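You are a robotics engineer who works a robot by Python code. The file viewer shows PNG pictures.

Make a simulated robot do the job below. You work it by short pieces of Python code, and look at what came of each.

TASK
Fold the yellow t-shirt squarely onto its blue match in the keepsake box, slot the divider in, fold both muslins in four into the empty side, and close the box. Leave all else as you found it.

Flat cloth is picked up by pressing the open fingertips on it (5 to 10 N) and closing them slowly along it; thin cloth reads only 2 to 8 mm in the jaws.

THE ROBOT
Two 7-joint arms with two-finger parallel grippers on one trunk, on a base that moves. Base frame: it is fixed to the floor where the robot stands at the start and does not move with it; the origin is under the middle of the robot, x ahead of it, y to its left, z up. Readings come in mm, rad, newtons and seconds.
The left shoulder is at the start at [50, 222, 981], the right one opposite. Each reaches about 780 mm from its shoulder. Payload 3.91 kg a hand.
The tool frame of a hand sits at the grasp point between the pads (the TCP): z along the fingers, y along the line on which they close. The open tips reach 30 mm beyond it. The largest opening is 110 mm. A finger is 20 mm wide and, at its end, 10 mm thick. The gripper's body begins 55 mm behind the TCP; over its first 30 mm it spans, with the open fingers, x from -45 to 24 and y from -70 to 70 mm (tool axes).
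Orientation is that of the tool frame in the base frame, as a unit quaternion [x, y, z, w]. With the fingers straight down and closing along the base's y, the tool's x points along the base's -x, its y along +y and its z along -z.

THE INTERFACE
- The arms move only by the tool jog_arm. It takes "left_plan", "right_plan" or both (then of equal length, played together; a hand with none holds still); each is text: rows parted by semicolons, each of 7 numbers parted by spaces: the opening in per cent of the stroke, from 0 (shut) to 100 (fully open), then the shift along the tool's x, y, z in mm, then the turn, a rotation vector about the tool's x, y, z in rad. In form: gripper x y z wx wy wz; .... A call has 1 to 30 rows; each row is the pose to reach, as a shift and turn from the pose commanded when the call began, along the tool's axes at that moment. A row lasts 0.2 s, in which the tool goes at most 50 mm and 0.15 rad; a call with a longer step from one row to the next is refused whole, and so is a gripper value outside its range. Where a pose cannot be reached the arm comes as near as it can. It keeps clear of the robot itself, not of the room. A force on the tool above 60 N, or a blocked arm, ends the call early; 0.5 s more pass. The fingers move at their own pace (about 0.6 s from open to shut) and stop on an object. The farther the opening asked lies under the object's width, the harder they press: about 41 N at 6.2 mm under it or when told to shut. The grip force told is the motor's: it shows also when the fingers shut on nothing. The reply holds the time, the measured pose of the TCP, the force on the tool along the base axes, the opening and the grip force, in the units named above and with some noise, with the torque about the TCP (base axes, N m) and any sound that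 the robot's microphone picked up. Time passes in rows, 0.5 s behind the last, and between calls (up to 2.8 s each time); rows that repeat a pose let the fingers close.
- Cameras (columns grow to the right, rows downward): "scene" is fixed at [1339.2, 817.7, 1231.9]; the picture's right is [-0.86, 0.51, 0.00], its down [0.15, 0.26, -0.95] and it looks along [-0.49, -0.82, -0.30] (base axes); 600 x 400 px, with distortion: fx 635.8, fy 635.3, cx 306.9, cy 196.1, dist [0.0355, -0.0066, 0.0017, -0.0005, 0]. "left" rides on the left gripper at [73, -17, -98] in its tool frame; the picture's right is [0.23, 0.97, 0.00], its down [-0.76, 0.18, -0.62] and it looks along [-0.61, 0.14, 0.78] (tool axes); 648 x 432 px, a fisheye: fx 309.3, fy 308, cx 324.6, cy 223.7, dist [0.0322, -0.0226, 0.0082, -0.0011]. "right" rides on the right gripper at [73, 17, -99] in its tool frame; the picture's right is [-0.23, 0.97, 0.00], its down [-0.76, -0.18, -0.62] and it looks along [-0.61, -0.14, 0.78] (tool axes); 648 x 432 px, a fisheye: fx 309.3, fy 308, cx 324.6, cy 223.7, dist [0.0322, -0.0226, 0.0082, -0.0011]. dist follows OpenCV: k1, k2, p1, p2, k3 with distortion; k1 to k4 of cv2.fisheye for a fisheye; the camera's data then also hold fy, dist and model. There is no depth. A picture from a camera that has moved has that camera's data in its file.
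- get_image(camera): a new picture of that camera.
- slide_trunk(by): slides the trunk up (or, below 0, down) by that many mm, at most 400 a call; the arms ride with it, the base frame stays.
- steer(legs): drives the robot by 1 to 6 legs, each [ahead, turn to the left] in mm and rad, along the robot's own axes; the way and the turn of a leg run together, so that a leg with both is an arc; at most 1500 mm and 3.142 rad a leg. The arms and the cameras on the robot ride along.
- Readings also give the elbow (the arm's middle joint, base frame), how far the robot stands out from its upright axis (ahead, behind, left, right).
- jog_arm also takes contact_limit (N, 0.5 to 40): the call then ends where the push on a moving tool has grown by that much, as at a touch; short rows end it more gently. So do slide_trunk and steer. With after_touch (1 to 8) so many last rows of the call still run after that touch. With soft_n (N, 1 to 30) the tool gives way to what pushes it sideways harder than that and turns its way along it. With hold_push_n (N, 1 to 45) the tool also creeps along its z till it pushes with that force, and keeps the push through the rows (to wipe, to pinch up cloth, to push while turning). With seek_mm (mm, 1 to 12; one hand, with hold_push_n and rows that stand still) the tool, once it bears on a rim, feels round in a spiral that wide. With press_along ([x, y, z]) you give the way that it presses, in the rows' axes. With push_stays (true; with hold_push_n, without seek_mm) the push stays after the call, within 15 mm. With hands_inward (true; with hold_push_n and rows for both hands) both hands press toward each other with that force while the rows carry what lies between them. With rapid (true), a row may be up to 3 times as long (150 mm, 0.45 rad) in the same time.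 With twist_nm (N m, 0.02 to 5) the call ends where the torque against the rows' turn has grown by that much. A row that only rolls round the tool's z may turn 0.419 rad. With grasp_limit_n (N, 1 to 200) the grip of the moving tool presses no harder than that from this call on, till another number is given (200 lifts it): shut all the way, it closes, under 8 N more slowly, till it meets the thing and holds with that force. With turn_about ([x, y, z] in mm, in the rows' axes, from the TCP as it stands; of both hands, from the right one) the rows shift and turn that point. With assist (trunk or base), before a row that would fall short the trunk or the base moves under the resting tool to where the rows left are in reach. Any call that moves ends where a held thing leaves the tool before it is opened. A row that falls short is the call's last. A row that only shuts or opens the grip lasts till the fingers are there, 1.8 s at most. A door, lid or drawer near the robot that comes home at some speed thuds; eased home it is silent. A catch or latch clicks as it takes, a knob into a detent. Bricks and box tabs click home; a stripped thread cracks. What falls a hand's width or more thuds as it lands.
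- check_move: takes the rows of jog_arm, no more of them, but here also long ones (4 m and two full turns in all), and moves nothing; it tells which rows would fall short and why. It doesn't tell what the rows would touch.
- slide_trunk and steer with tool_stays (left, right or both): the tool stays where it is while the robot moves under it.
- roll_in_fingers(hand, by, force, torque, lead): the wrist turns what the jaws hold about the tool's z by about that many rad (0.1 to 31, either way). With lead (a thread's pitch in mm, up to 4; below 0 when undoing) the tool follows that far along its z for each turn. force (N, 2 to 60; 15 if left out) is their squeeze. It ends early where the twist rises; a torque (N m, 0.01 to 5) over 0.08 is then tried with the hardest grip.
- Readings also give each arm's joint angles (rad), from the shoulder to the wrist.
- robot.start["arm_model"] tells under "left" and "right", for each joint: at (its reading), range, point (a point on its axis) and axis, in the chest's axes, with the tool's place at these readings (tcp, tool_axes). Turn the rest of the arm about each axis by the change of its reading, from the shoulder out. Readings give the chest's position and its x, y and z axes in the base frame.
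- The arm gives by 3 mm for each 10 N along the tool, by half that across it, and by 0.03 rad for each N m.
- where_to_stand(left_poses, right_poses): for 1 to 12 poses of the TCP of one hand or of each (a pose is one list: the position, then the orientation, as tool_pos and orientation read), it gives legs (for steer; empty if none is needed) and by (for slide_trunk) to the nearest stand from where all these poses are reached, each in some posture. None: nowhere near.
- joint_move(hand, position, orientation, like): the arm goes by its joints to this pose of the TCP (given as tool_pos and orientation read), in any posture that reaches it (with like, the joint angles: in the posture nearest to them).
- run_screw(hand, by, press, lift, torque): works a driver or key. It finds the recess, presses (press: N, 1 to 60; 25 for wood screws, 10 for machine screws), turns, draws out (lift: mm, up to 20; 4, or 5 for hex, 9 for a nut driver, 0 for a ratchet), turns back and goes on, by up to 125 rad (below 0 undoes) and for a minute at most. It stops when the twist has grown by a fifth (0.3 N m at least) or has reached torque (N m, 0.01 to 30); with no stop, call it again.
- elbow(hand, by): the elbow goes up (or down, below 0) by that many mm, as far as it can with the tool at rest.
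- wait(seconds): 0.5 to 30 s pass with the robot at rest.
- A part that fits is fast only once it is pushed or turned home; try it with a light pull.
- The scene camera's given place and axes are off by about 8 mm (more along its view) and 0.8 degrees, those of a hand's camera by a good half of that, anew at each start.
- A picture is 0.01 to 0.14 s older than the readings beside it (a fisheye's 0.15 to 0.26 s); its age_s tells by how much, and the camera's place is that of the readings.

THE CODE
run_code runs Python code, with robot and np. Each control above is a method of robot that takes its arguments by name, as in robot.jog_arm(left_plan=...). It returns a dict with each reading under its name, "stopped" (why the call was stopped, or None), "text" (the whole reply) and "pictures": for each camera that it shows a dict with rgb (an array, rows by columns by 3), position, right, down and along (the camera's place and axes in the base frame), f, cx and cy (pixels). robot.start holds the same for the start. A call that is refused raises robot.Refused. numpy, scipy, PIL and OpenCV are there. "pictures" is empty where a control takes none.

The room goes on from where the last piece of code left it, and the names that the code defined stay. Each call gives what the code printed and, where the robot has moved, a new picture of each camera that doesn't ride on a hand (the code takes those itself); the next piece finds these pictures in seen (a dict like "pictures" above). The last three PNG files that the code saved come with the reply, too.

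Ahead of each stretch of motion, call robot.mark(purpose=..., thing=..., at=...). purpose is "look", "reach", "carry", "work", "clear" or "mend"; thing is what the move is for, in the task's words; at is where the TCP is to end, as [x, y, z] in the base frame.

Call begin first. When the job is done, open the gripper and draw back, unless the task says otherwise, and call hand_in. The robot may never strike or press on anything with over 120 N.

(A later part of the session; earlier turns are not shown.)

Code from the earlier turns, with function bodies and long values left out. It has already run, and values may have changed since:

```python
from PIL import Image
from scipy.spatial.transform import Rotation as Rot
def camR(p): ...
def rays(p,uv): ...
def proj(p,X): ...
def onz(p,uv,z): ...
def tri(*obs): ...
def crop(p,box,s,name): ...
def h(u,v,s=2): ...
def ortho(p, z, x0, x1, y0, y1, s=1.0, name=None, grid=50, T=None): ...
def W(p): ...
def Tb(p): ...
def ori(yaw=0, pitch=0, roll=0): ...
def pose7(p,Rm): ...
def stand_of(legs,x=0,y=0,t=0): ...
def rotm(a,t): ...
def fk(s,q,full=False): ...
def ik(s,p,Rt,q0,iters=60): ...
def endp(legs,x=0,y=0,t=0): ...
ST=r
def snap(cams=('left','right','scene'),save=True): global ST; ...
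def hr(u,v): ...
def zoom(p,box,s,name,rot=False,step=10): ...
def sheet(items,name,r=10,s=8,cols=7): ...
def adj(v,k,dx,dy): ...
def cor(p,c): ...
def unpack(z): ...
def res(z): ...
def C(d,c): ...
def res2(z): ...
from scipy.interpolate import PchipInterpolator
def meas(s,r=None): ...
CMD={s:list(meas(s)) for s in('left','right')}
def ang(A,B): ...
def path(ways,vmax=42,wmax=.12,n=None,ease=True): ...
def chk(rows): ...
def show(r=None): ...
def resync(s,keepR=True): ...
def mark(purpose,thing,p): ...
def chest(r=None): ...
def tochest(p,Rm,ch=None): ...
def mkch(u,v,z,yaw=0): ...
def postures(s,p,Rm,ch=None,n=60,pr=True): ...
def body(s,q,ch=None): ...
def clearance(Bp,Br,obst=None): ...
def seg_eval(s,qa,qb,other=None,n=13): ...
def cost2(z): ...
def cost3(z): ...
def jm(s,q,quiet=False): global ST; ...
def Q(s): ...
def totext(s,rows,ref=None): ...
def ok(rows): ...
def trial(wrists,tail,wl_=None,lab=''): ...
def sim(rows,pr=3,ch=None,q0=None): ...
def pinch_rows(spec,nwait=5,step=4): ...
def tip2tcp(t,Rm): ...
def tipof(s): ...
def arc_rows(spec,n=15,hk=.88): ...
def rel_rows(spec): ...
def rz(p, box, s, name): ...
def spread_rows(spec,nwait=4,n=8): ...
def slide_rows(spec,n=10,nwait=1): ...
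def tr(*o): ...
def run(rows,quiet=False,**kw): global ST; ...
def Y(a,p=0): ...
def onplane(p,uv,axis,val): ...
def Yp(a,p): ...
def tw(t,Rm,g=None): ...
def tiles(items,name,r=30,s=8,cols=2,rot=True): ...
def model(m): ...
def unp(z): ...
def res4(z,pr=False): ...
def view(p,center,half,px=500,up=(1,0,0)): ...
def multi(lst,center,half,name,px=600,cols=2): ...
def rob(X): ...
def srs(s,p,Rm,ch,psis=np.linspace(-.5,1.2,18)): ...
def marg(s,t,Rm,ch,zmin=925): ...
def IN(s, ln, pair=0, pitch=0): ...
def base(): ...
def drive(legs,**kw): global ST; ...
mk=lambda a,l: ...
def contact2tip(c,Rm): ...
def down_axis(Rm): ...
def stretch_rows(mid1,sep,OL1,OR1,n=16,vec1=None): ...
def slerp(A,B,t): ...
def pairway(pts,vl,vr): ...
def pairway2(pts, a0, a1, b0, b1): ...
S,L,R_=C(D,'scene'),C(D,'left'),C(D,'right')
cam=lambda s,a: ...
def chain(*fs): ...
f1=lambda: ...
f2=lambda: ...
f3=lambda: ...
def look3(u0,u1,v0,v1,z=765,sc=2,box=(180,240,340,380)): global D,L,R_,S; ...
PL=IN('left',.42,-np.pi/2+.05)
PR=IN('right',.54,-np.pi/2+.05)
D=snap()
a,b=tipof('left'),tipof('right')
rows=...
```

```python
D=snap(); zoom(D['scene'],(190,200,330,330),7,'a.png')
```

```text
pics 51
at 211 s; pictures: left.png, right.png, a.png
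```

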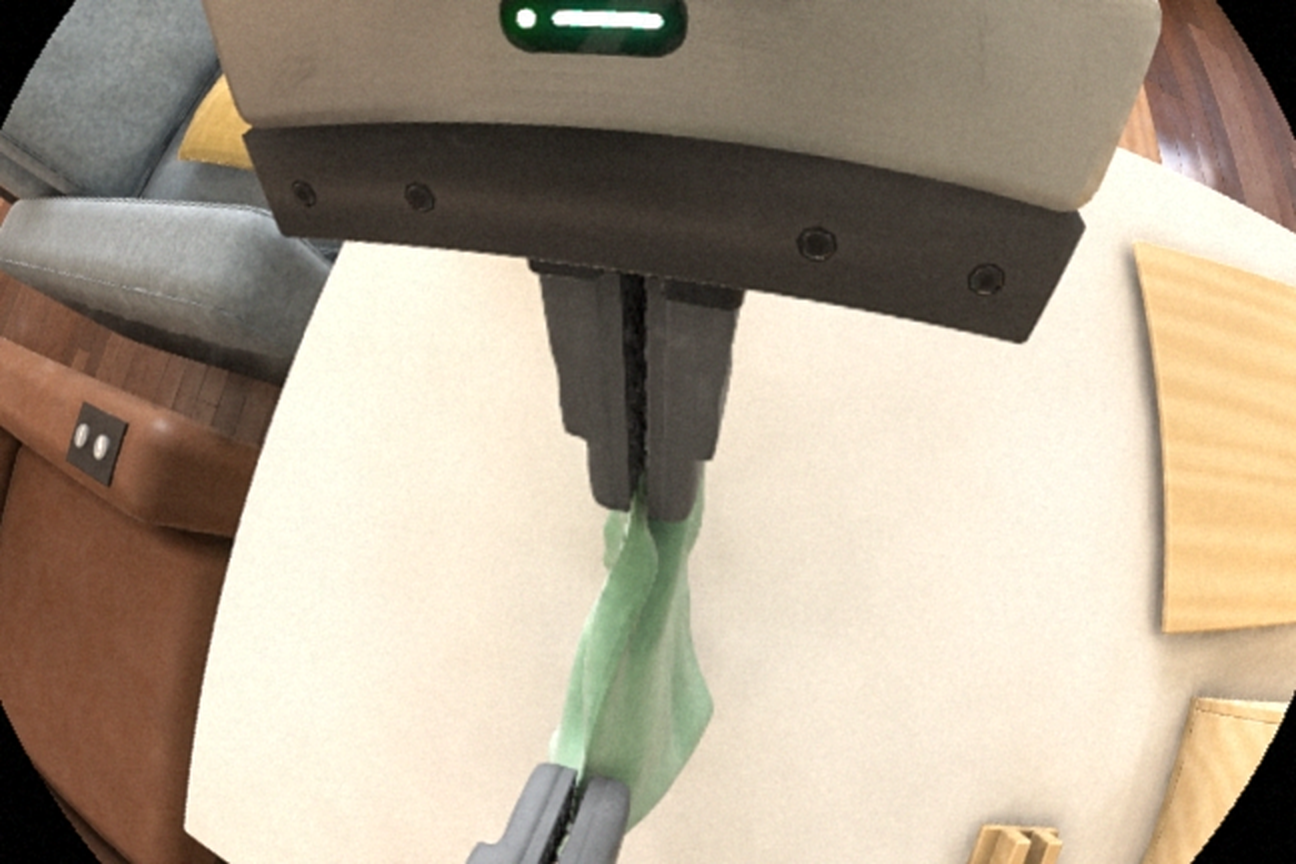

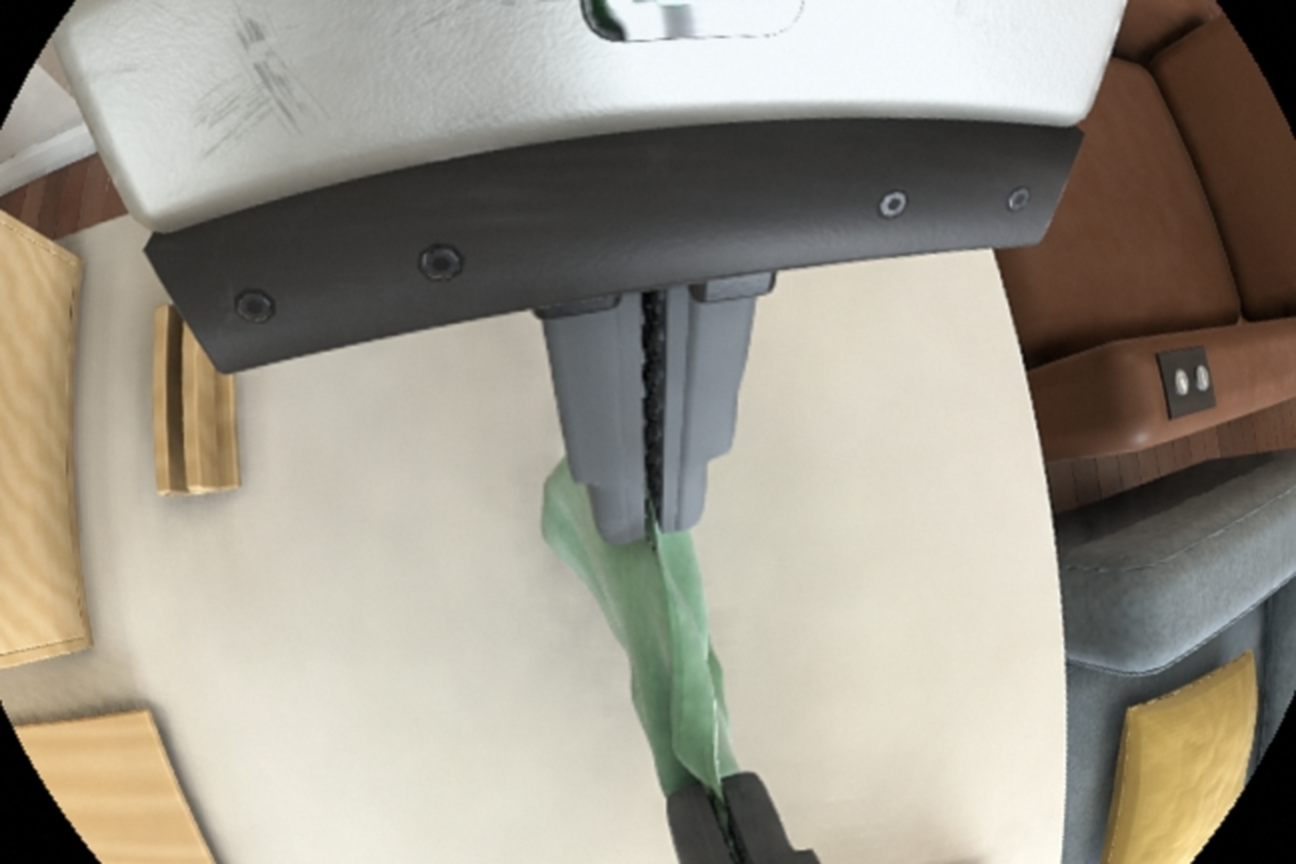

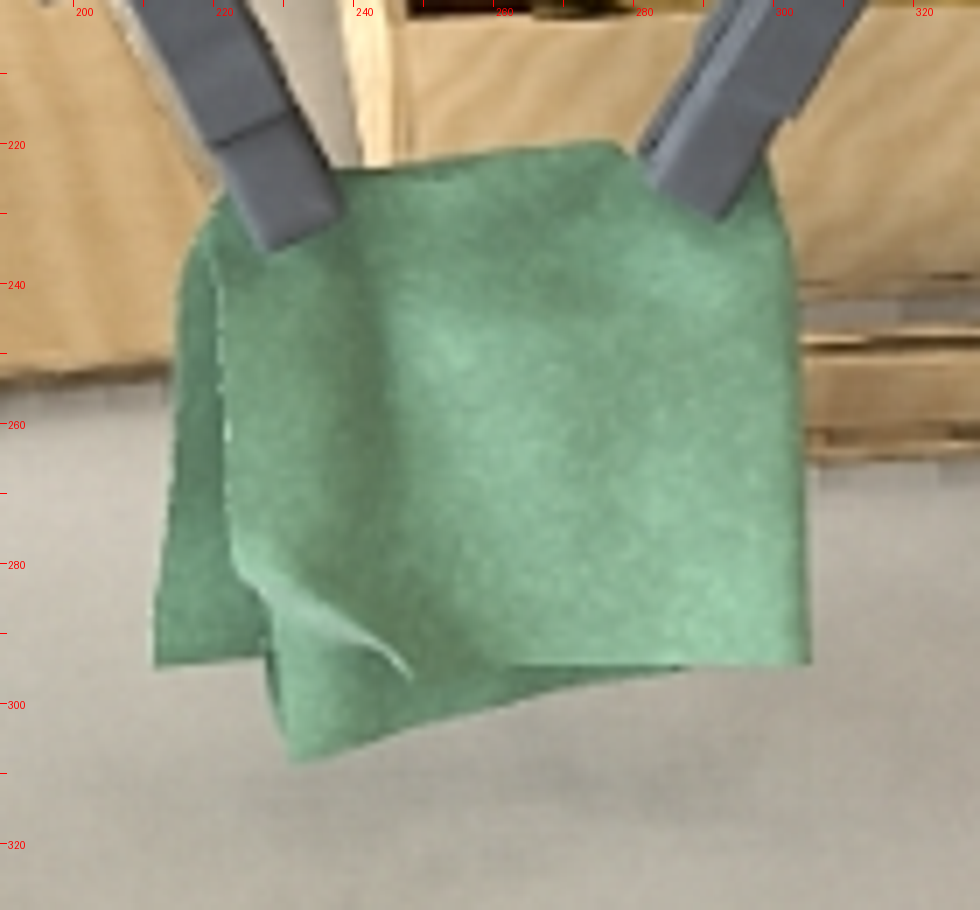

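```python
def pairpose(m,pair,sep,ll,lr,pitch=0,dz=0):
    e=np.array([-np.sin(pair),np.cos(pair),0]); m=np.array(m,float)
    return tw(m+e*sep/2+[0,0,dz/2],IN('left',ll,pair,pitch),0),tw(m-e*sep/2-[0,0,dz/2],IN('right',lr,pair,pitch),0)
def pairstate():
    a,b=tipof('left'),tipof('right'); d=a-b; return (a+b)/2,float(np.arctan2(-d[0],d[1])),float(np.hypot(d[0],d[1]))
def pair_rows(keys,n,g=0):
    """keys: list of (mid(3), pair, sep, lean l, lean r, pitch); first is the present; smooth, even in effort"""
    K=np.array([np.r_[k[0],k[1:]] for k in keys],float)
    c=np.r_[0,np.cumsum(np.maximum(np.linalg.norm(np.diff(K[:,:3],axis=0),axis=1)/36,np.abs(np.diff(K[:,3]))/.12)+1e-6)]
    f=PchipInterpolator(c,K) if len(K)>2 else (lambda t:K[0]+(K[1]-K[0])*t/c[-1])
    w=np.ones(n); w[0]=.5; w[-1]=.3; w[-2]=.7; out={'left':[],'right':[]}
    for t in np.cumsum(w)/w.sum()*c[-1]:
        k=f(min(t,c[-1])); a,b=pairpose(k[:3],*k[3:]); out['left'].append(a); out['right'].append(b)
    return out
m,pr,sep=pairstate(); print(m,pr,sep)
rows=pair_rows([(m,pr,sep,.42,.54,0),((860,260,960),-.95,sep,.45,.5,0),((865,160,1012),-.2,sep,.47,.47,0)],14)
sim(rows,4)
if ok(rows):
    mark('carry','green muslin',rows['left'][-1][0]); run(rows)
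```

```text
[875.62 323.26 910.42] -1.5141702153344716 82.2794284554332
left 0 [927. 324. 943.] [ 2.    0.22 -2.07  0.8  -0.8   1.98 -2.63] elbow [ 729.  417. 1096.] 0 0.0
left 4 [907. 298. 980.] [ 2.1   0.31 -2.05  0.95 -0.62  1.89 -2.12] elbow [ 709.  439. 1120.] 0 0.0
left 8 [ 892.  263. 1011.] [ 2.22  0.38 -2.06  1.13 -0.48  1.69 -1.64] elbow [ 683.  456. 1147.] 0 0.0
left 12 [ 877.  218. 1037.] [ 2.37  0.39 -2.09  1.32 -0.4   1.45 -1.19] elbow [ 656.  457. 1177.] 0 0.0
left 13 [ 876.  214. 1039.] [ 2.38  0.39 -2.1   1.33 -0.4   1.43 -1.16] elbow [ 653.  456. 1179.] 0 0.0
right 0 [817. 312. 941.] [ 2.15 -0.25 -1.68  1.42 -1.51  1.47  1.68] elbow [ 747.   15. 1134.] 0 0.0
right 4 [813. 243. 979.] [ 2.14  0.12 -1.56  1.76 -1.48  1.38  1.29] elbow [ 771.  -90. 1143.] 0 0.0
right 8 [ 828.  173. 1011.] [ 2.06  0.43 -1.43  1.85 -1.34  1.38  0.68] elbow [ 777. -180. 1116.] 0 0.0
right 12 [ 852.  111. 1037.] [ 1.97  0.6  -1.31  1.75 -1.16  1.5   0.06] elbow [ 772. -228. 1087.] 0 0.0
right 13 [ 854.  106. 1039.] [ 1.97  0.61 -1.3   1.74 -1.14  1.51  0.01] elbow [ 771. -231. 1085.] 0 0.0
check 14 rows: every row is in reach
left  pos [ 877.1  213.6 1035.9] err [ 1.2 -0.  -2.8] aerr 0.006 F [0.  1.  0.3] grip 2.6 40.5N elbow [ 665.  466. 1161.] q [2.295, 0.422, -1.96, 1.33, -0.513, 1.464, -1.084]
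right pos [ 855.1  106.3 1036.4] err [ 0.9 -0.  -2.3] aerr 0.004 F [-0.6  1.8  0.3] grip 2.3 40.7N elbow [ 774. -230. 1080.] q [1.948, 0.609, -1.285, 1.735, -1.154, 1.522, 0.016]
stopped: None | chest [444. 109. 981.] | time_s: 214.3 / left joints allow a turn about the tool's z of: [2.094, -4.363] / right joints allow a turn about the tool's z of: [3.665, -3.142]
at 214 s; pictures: scene
```

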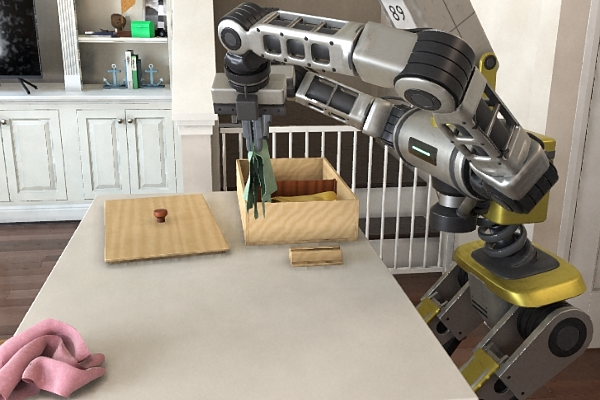

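```python
D=snap(); uv=proj(C(D,'scene'),W(pairstate()[0]))[0].astype(int); zoom(D['scene'],(uv[0]-55,uv[1]-25,uv[0]+55,uv[1]+105),8,'a.png')
```

```text
pics 52
at 215 s; pictures: left.png, right.png, a.png
```

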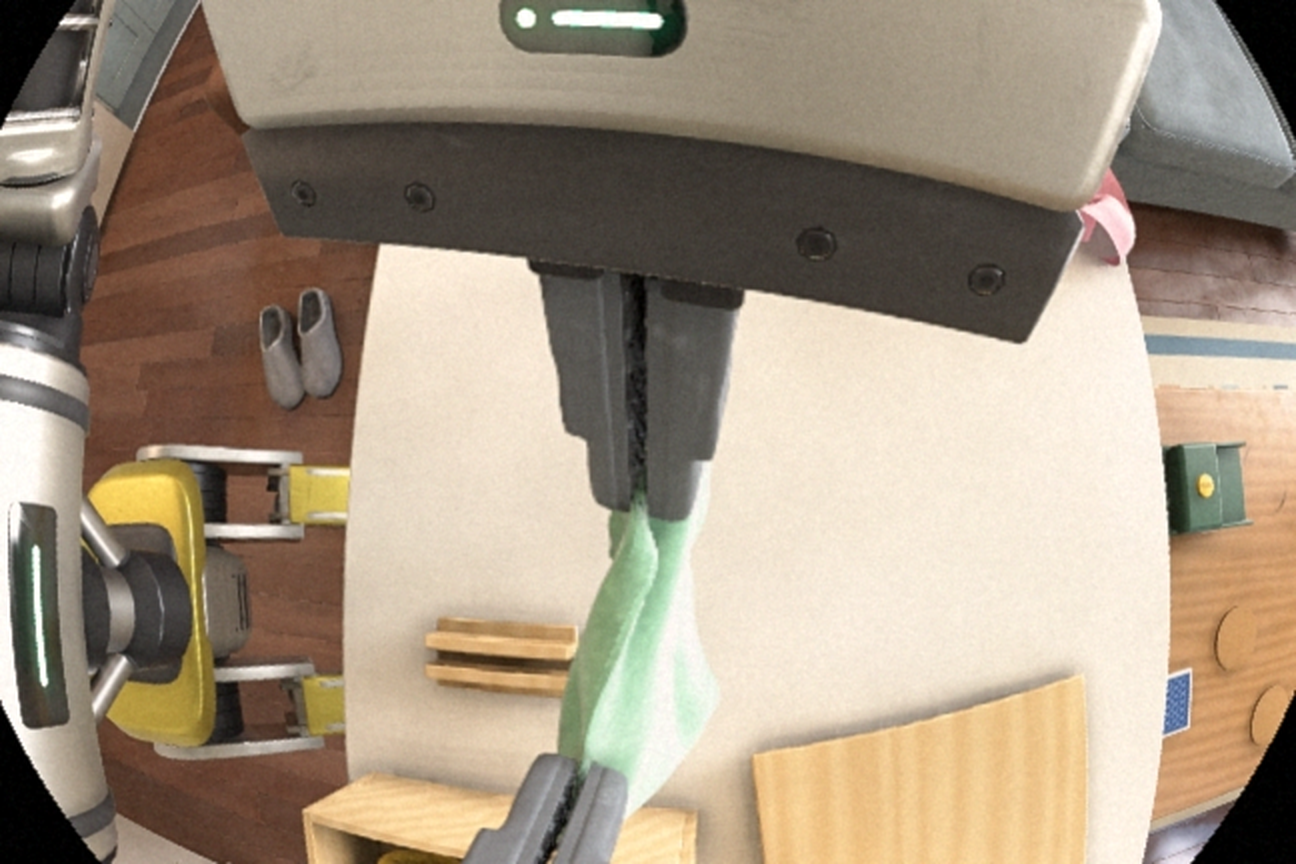

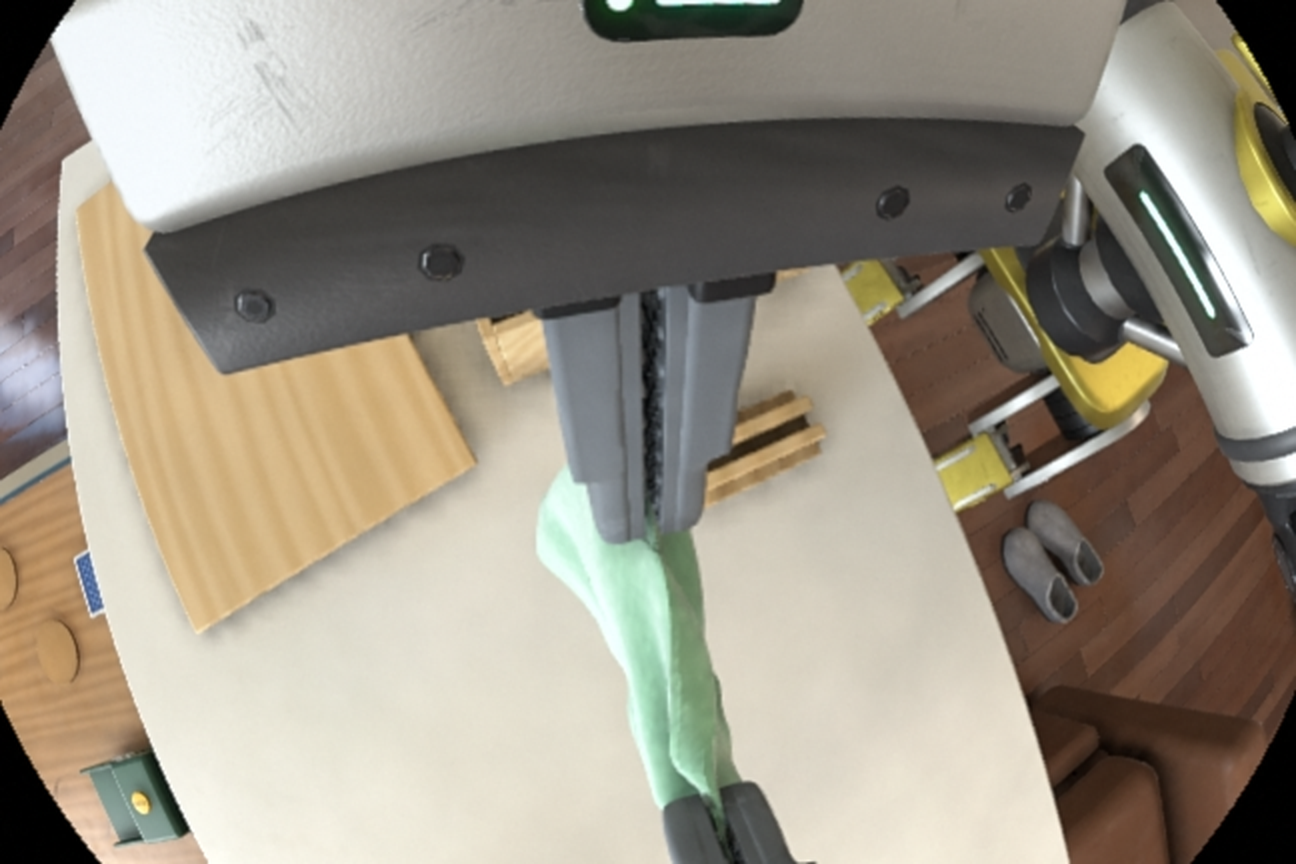

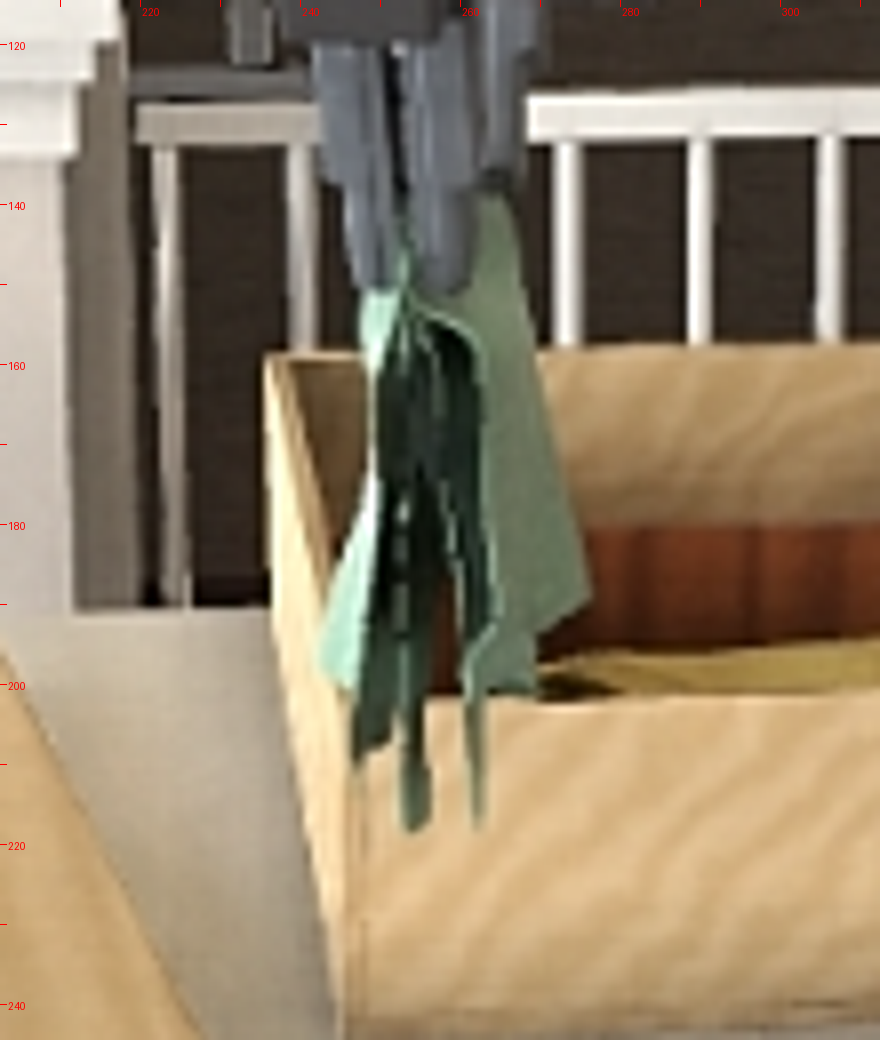

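```python
chn=mkch(443.6,108.5,981,-.45)
for (u,z) in [(690,1000),(690,890),(740,840),(800,792),(810,900)]:
    a,b=pairpose((u,-302,z),0,sep,.47,.47)
    print(u,z,[(h,round(float(marg('left',a[0]+30*a[1][:,2],a[1],mkch(443.6,108.5,981,h))),2),round(float(marg('right',b[0]+30*b[1][:,2],b[1],mkch(443.6,108.5,981,h))),2)) for h in (-.4,-.5,-.6,-.7,-.8)])
```

```text
690 1000 [(-0.4, 0.14, 0.15), (-0.5, 0.26, 0.2), (-0.6, 0.38, 0.19), (-0.7, 0.49, 0.18), (-0.8, 0.61, 0.11)]
690 890 [(-0.4, 0.17, 0.32), (-0.5, 0.29, 0.36), (-0.6, 0.41, 0.38), (-0.7, 0.53, 0.38), (-0.8, 0.65, 0.36)]
740 840 [(-0.4, 0.23, 0.44), (-0.5, 0.36, 0.46), (-0.6, 0.49, 0.46), (-0.7, 0.62, 0.44), (-0.8, 0.75, 0.38)]
800 792 [(-0.4, 0.27, 0.51), (-0.5, 0.42, 0.5), (-0.6, 0.56, 0.45), (-0.7, 0.7, 0.35), (-0.8, 0.84, -1.0)]
810 900 [(-0.4, 0.25, 0.33), (-0.5, 0.4, 0.3), (-0.6, 0.55, 0.22), (-0.7, 0.69, -1.0), (-0.8, 0.83, -1.0)]
at 215 s; pictures: none, as the robot has not moved
```

```python
def predict_turn(s,da):
    c,A=chest(); p=CMD[s][0]-c; return c+Rot.from_euler('z',da).apply(p)
mark('carry','green muslin',predict_turn('left',-.6)); drive([[0,-.6]]); print(pairstate())
```

```text
left  pos [ 861.3  -46.9 1035.4] err [ 0.8 -0.4 -3.4] aerr 0.005 F [-0.5  0.1  1.5] grip 2.6 41.4N elbow [ 828.  282. 1160.] q [2.293, 0.426, -1.957, 1.333, -0.513, 1.463, -1.082]
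right pos [ 782.5 -123.1 1036. ] err [ 0.1 -0.  -2.8] aerr 0.003 F [ 1.   0.3 -0.4] grip 2.3 41.0N elbow [ 527. -357. 1080.] q [1.948, 0.611, -1.285, 1.74, -1.154, 1.52, 0.019]
stopped: None | chest [444. 109. 981.] | time_s: 217.3
base [443.79 108.64  -0.47]
(array([ 821.87,  -85.02, 1008.95]), -0.8039687769674442, 82.4739818726019)
at 217 s; pictures: scene
```

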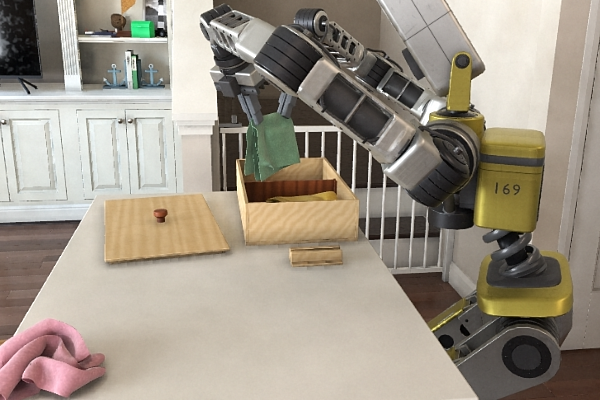

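```python
m,pr,sep=pairstate(); sep=82.3
rows=pair_rows([(m,pr,sep,.47,.47,0),((760,-235,1008),-.3,sep,.47,.47,0),((705,-299,985),0,sep,.47,.47,0),((692,-302,925),0.005,sep,.47,.47,0)],14)
sim(rows,4)
if ok(rows):
    mark('carry','green muslin',rows['left'][-1][0]); run(rows,contact_limit=None) if False else run(rows)
```

```text
left 0 [ 857.  -59. 1036.] [ 2.3   0.4  -1.96  1.33 -0.51  1.43 -1.04] elbow [ 826.  274. 1163.] 0 0.0
left 4 [ 807. -145. 1035.] [ 2.37  0.17 -2.    1.31 -0.48  1.19 -0.64] elbow [ 794.  216. 1187.] 0 0.0
left 8 [ 731. -225. 1026.] [ 2.5  -0.14 -2.06  1.25 -0.44  0.99 -0.13] elbow [ 724.  148. 1210.] 0 0.0
left 12 [ 692. -247.  961.] [ 2.52 -0.28 -2.11  1.36 -0.44  0.78  0.07] elbow [ 696.  118. 1204.] 0 0.0
left 13 [ 692. -247.  952.] [ 2.52 -0.29 -2.12  1.38 -0.45  0.75  0.07] elbow [ 697.  116. 1203.] 0 0.0
right 0 [ 781. -138. 1036.] [ 1.93  0.64 -1.28  1.73 -1.14  1.54 -0.05] elbow [ 520. -362. 1076.] 0 0.0
right 4 [ 759. -243. 1035.] [ 1.85  0.79 -1.22  1.52 -1.05  1.76 -0.64] elbow [ 486. -385. 1050.] 0 0.0
right 8 [ 721. -334. 1026.] [ 1.94  0.87 -1.42  1.26 -0.95  1.98 -1.29] elbow [ 461. -391. 1059.] 0 0.0
right 12 [ 693. -357.  961.] [ 1.93  1.02 -1.59  1.4  -0.94  1.88 -1.5 ] elbow [ 422. -402. 1041.] 0 0.0
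right 13 [ 692. -357.  952.] [ 1.91  1.03 -1.6   1.42 -0.95  1.86 -1.51] elbow [ 419. -403. 1037.] 0 0.0
check 14 rows: every row is in reach
left  pos [ 690.8 -247.3  952.6] err [-0.9 -0.1  0.9] aerr 0.007 F [0.6 0.3 0.8] grip 2.6 40.5N elbow [ 705.  116. 1199.] q [2.484, -0.272, -2.082, 1.372, -0.52, 0.775, 0.113]
right pos [ 692.4 -356.7  951. ] err [ 0.1  0.  -0.7] aerr 0.002 F [ 0.6  0.2 -1.2] grip 2.3 41.2N elbow [ 422. -405. 1030.] q [1.852, 1.031, -1.517, 1.415, -0.976, 1.883, -1.489]
stopped: None | chest [444. 109. 982.] | time_s: 221.5 / left joints allow a turn about the tool's z of: [3.491, -0.524] / right joints allow a turn about the tool's z of: [4.712, -1.571]
at 222 s; pictures: scene
```

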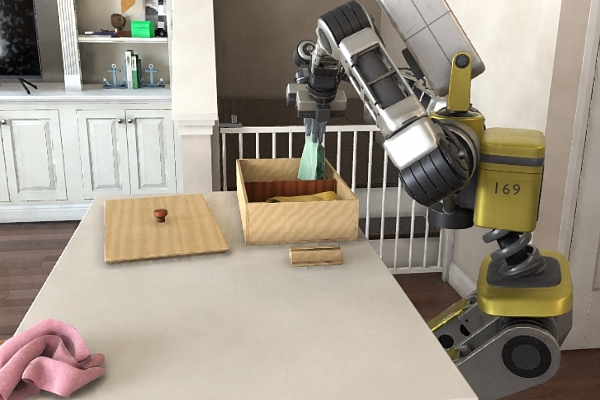

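```python
D=snap(); zoom(D['scene'],(220,90,380,250),6,'a.png')
```

```text
pics 53
at 222 s; pictures: left.png, right.png, a.png
```

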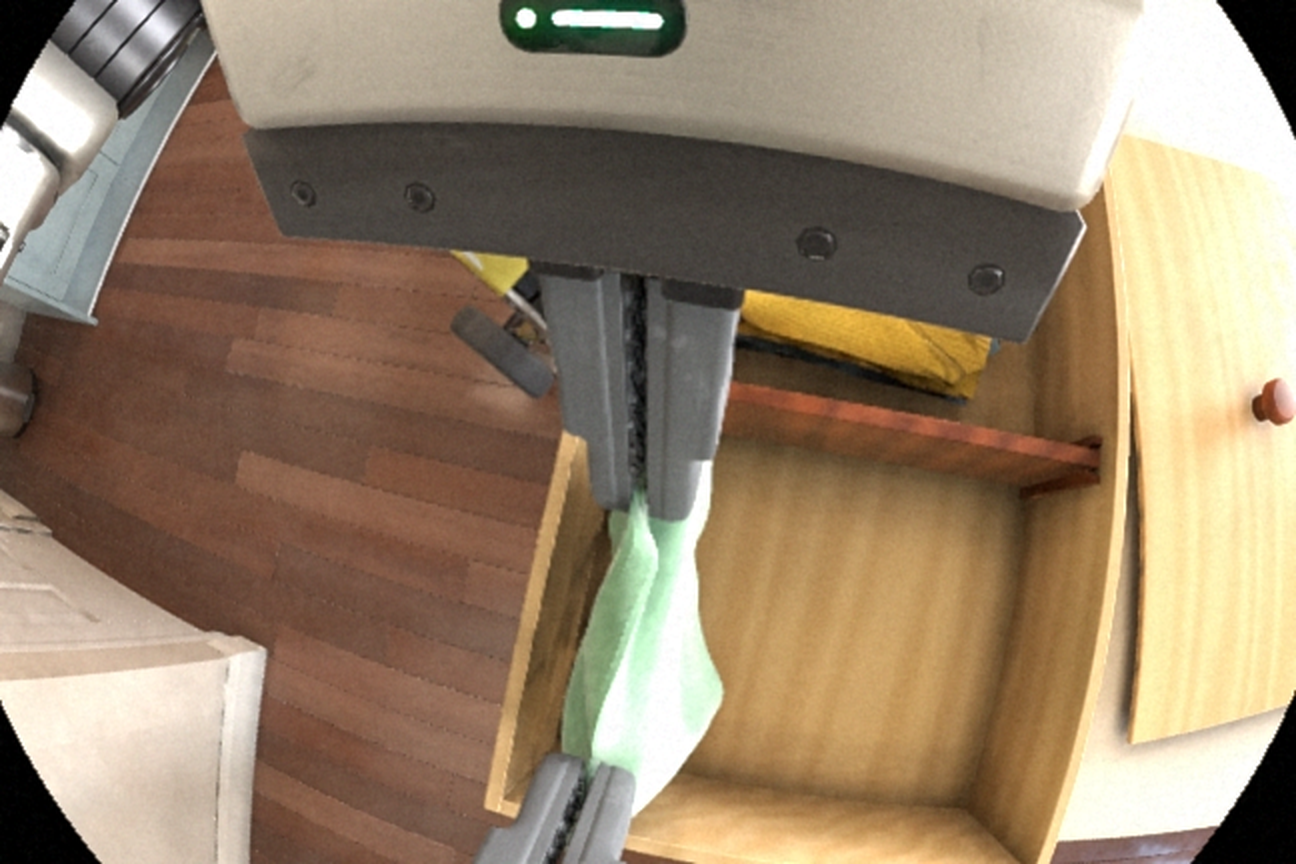

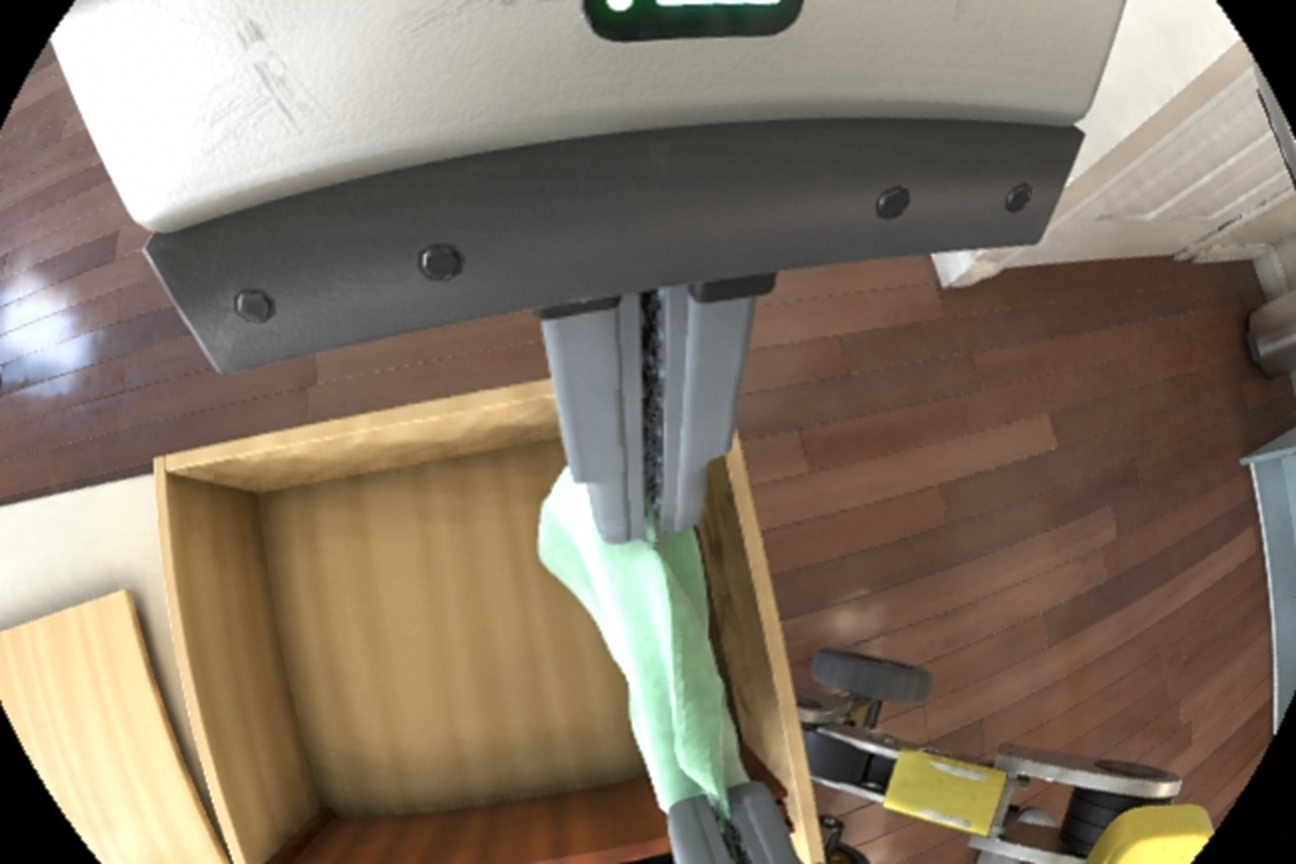

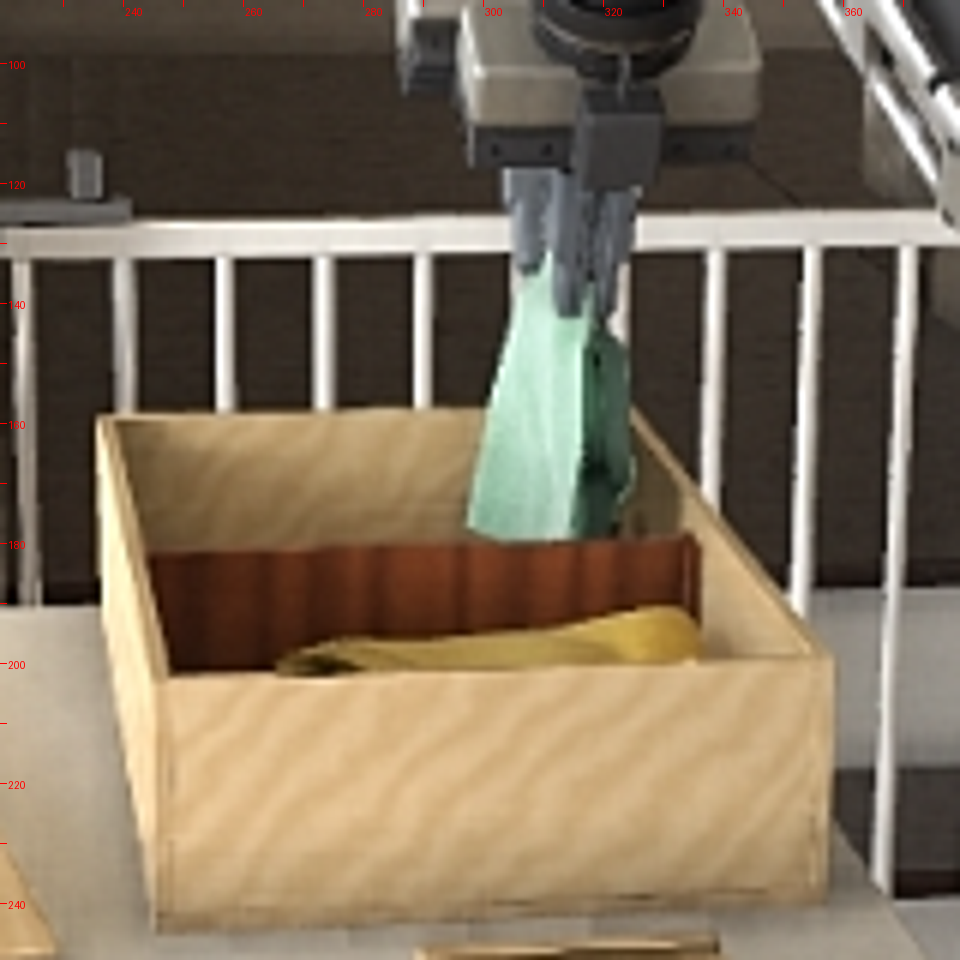

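```python
m,pr,sep=pairstate(); sep=82.3
kk=lambda u,z:((u,-302,z),0.005,sep,.47,.47,0)
rows=pair_rows([(m,pr,sep,.47,.47,0),kk(690,899),kk(728,881),kk(772,848),kk(797,815),kk(805,797)],14)
print([np.round((a[0]+30*a[1][:,2])[[0,2]]).tolist() for a in rows['left']])
if ok(rows):
    mark('carry','green muslin',rows['left'][-1][0]); run(rows)
    D=snap()
```

```text
[[691.0, 916.0], [690.0, 902.0], [694.0, 893.0], [710.0, 888.0], [726.0, 882.0], [739.0, 874.0], [751.0, 866.0], [763.0, 856.0], [773.0, 847.0], [783.0, 835.0], [792.0, 823.0], [799.0, 811.0], [803.0, 801.0], [805.0, 797.0]]
check 14 rows: every row is in reach
left  pos [ 803.  -247.9  824.1] err [-1.8 -0.6  0.4] aerr 0.007 F [1.8 1.2 1. ] grip 2.6 40.6N elbow [ 794.  104. 1103.] q [2.046, -0.173, -2.192, 1.271, -0.853, 0.668, 0.026]
right pos [ 805.2 -356.4  822.9] err [-0.1  0.4 -0.8] aerr 0.004 F [-0.2 -0.2 -0.4] grip 2.3 40.7N elbow [ 525. -377.  990.] q [1.609, 0.688, -1.606, 1.0, -1.077, 1.653, -1.716]
stopped: None | chest [444. 109. 981.] | time_s: 225.2 / left joints allow a turn about the tool's z of: [3.142, -2.094] / right joints allow a turn about the tool's z of: [4.887, -1.222]
pics 54
at 225 s; pictures: scene, left.png, right.png
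```

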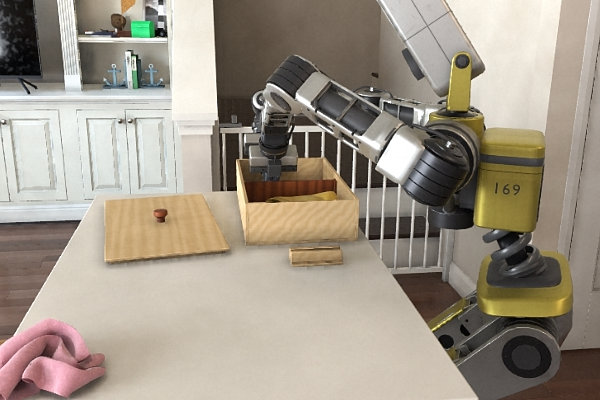

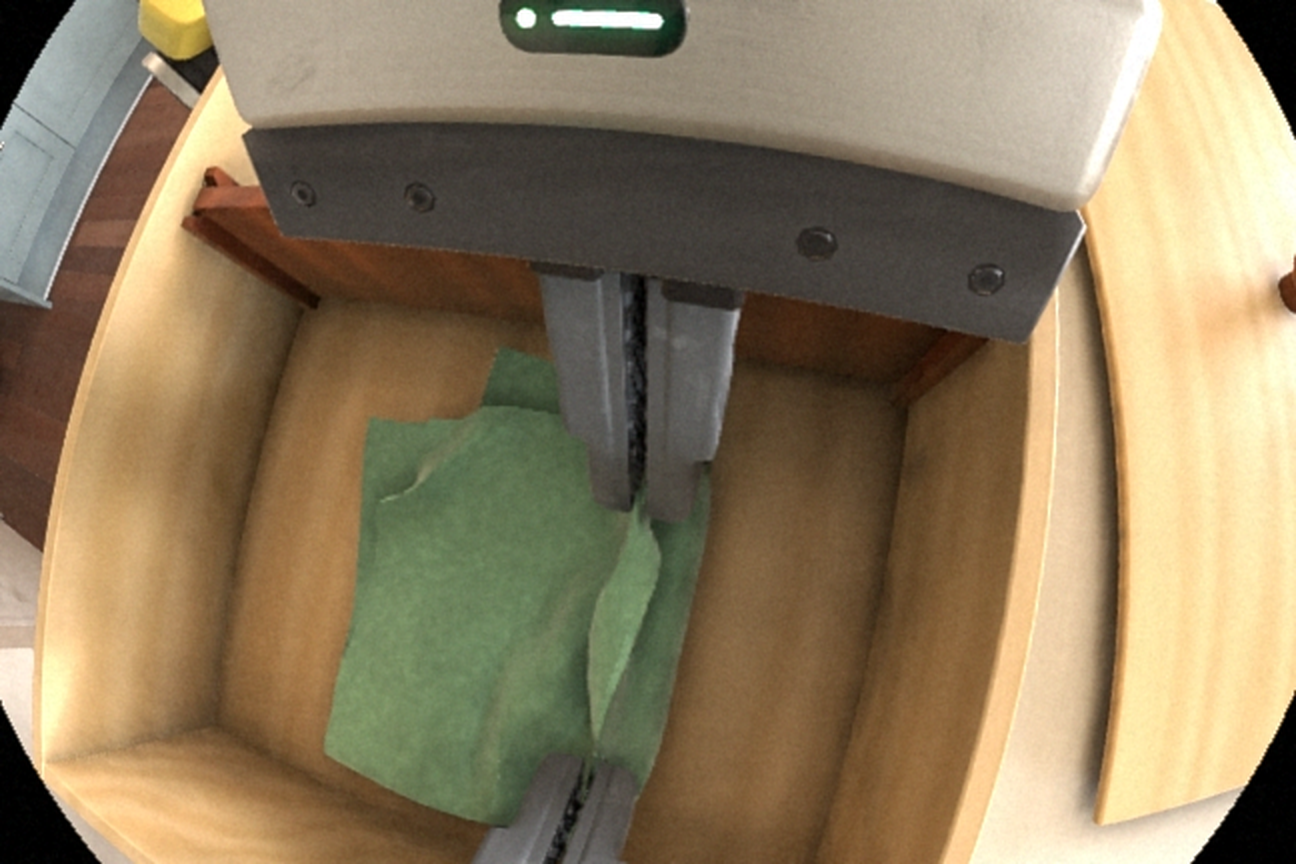

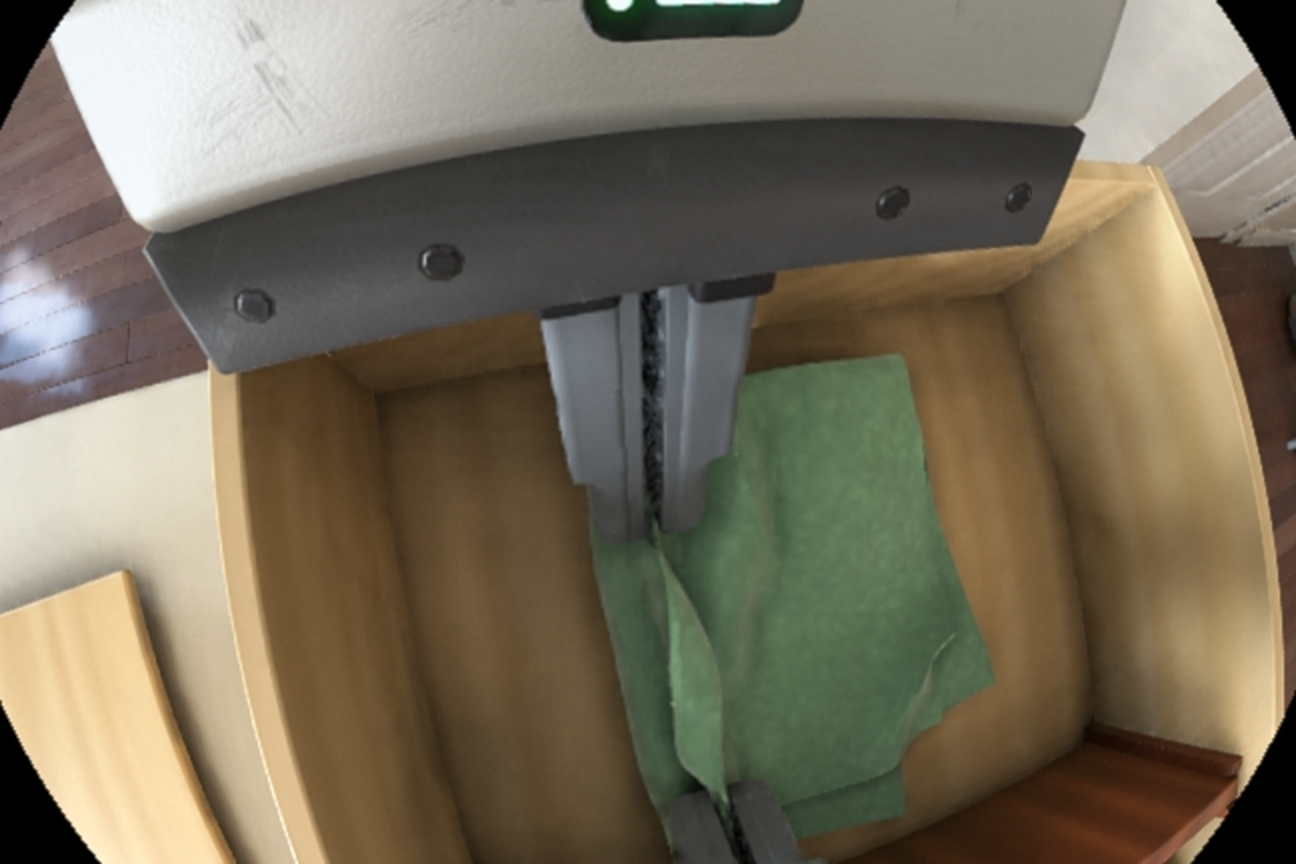

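```python
m,pr,sep=pairstate(); sep=82.3
rows=pair_rows([(m,pr,sep,.47,.47,0),kk(800,825),kk(790,853)],5)
if ok(rows):
    mark('mend','green muslin',rows['left'][-1][0]); run(rows)
```

```text
check 5 rows: every row is in reach
left  pos [ 787.7 -247.6  880.3] err [-2.  -0.4  0.6] aerr 0.007 F [ 1.8  1.  -1.2] grip 2.6 41.0N elbow [ 783.  114. 1132.] q [2.149, -0.155, -2.112, 1.281, -0.815, 0.77, 0.045]
right pos [ 790.4 -355.9  879.4] err [ 0.1  0.8 -0.3] aerr 0.004 F [ 0.5  0.7 -1.5] grip 2.3 41.3N elbow [ 511. -382. 1012.] q [1.703, 0.733, -1.571, 1.059, -1.056, 1.751, -1.646]
stopped: None | chest [444. 109. 981.] | time_s: 226.6 / left joints allow a turn about the tool's z of: [3.142, -2.094] / right joints allow a turn about the tool's z of: [4.887, -1.396]
at 227 s; pictures: scene
```

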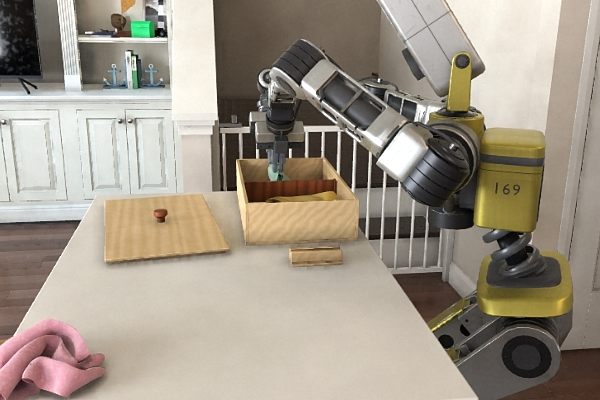

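```python
def look2(u0,u1,v0,v1,z=770,sc=3):
    global D,S,L,R_
    D=snap(); S,L,R_=C(D,'scene'),C(D,'left'),C(D,'right')
    ims=[ortho(c,z,u0,u1,v0,v1,sc,None,25,W) for c in (L,R_)]; w,h=ims[0].size
    o=Image.new('RGB',(2*w,h))
    for j,im in enumerate(ims): o.paste(im,(j*w,0))
    o.save('a.png')
look2(640,890,-405,-195)
```

```text
pics 55
at 227 s; pictures: left.png, right.png, a.png
```

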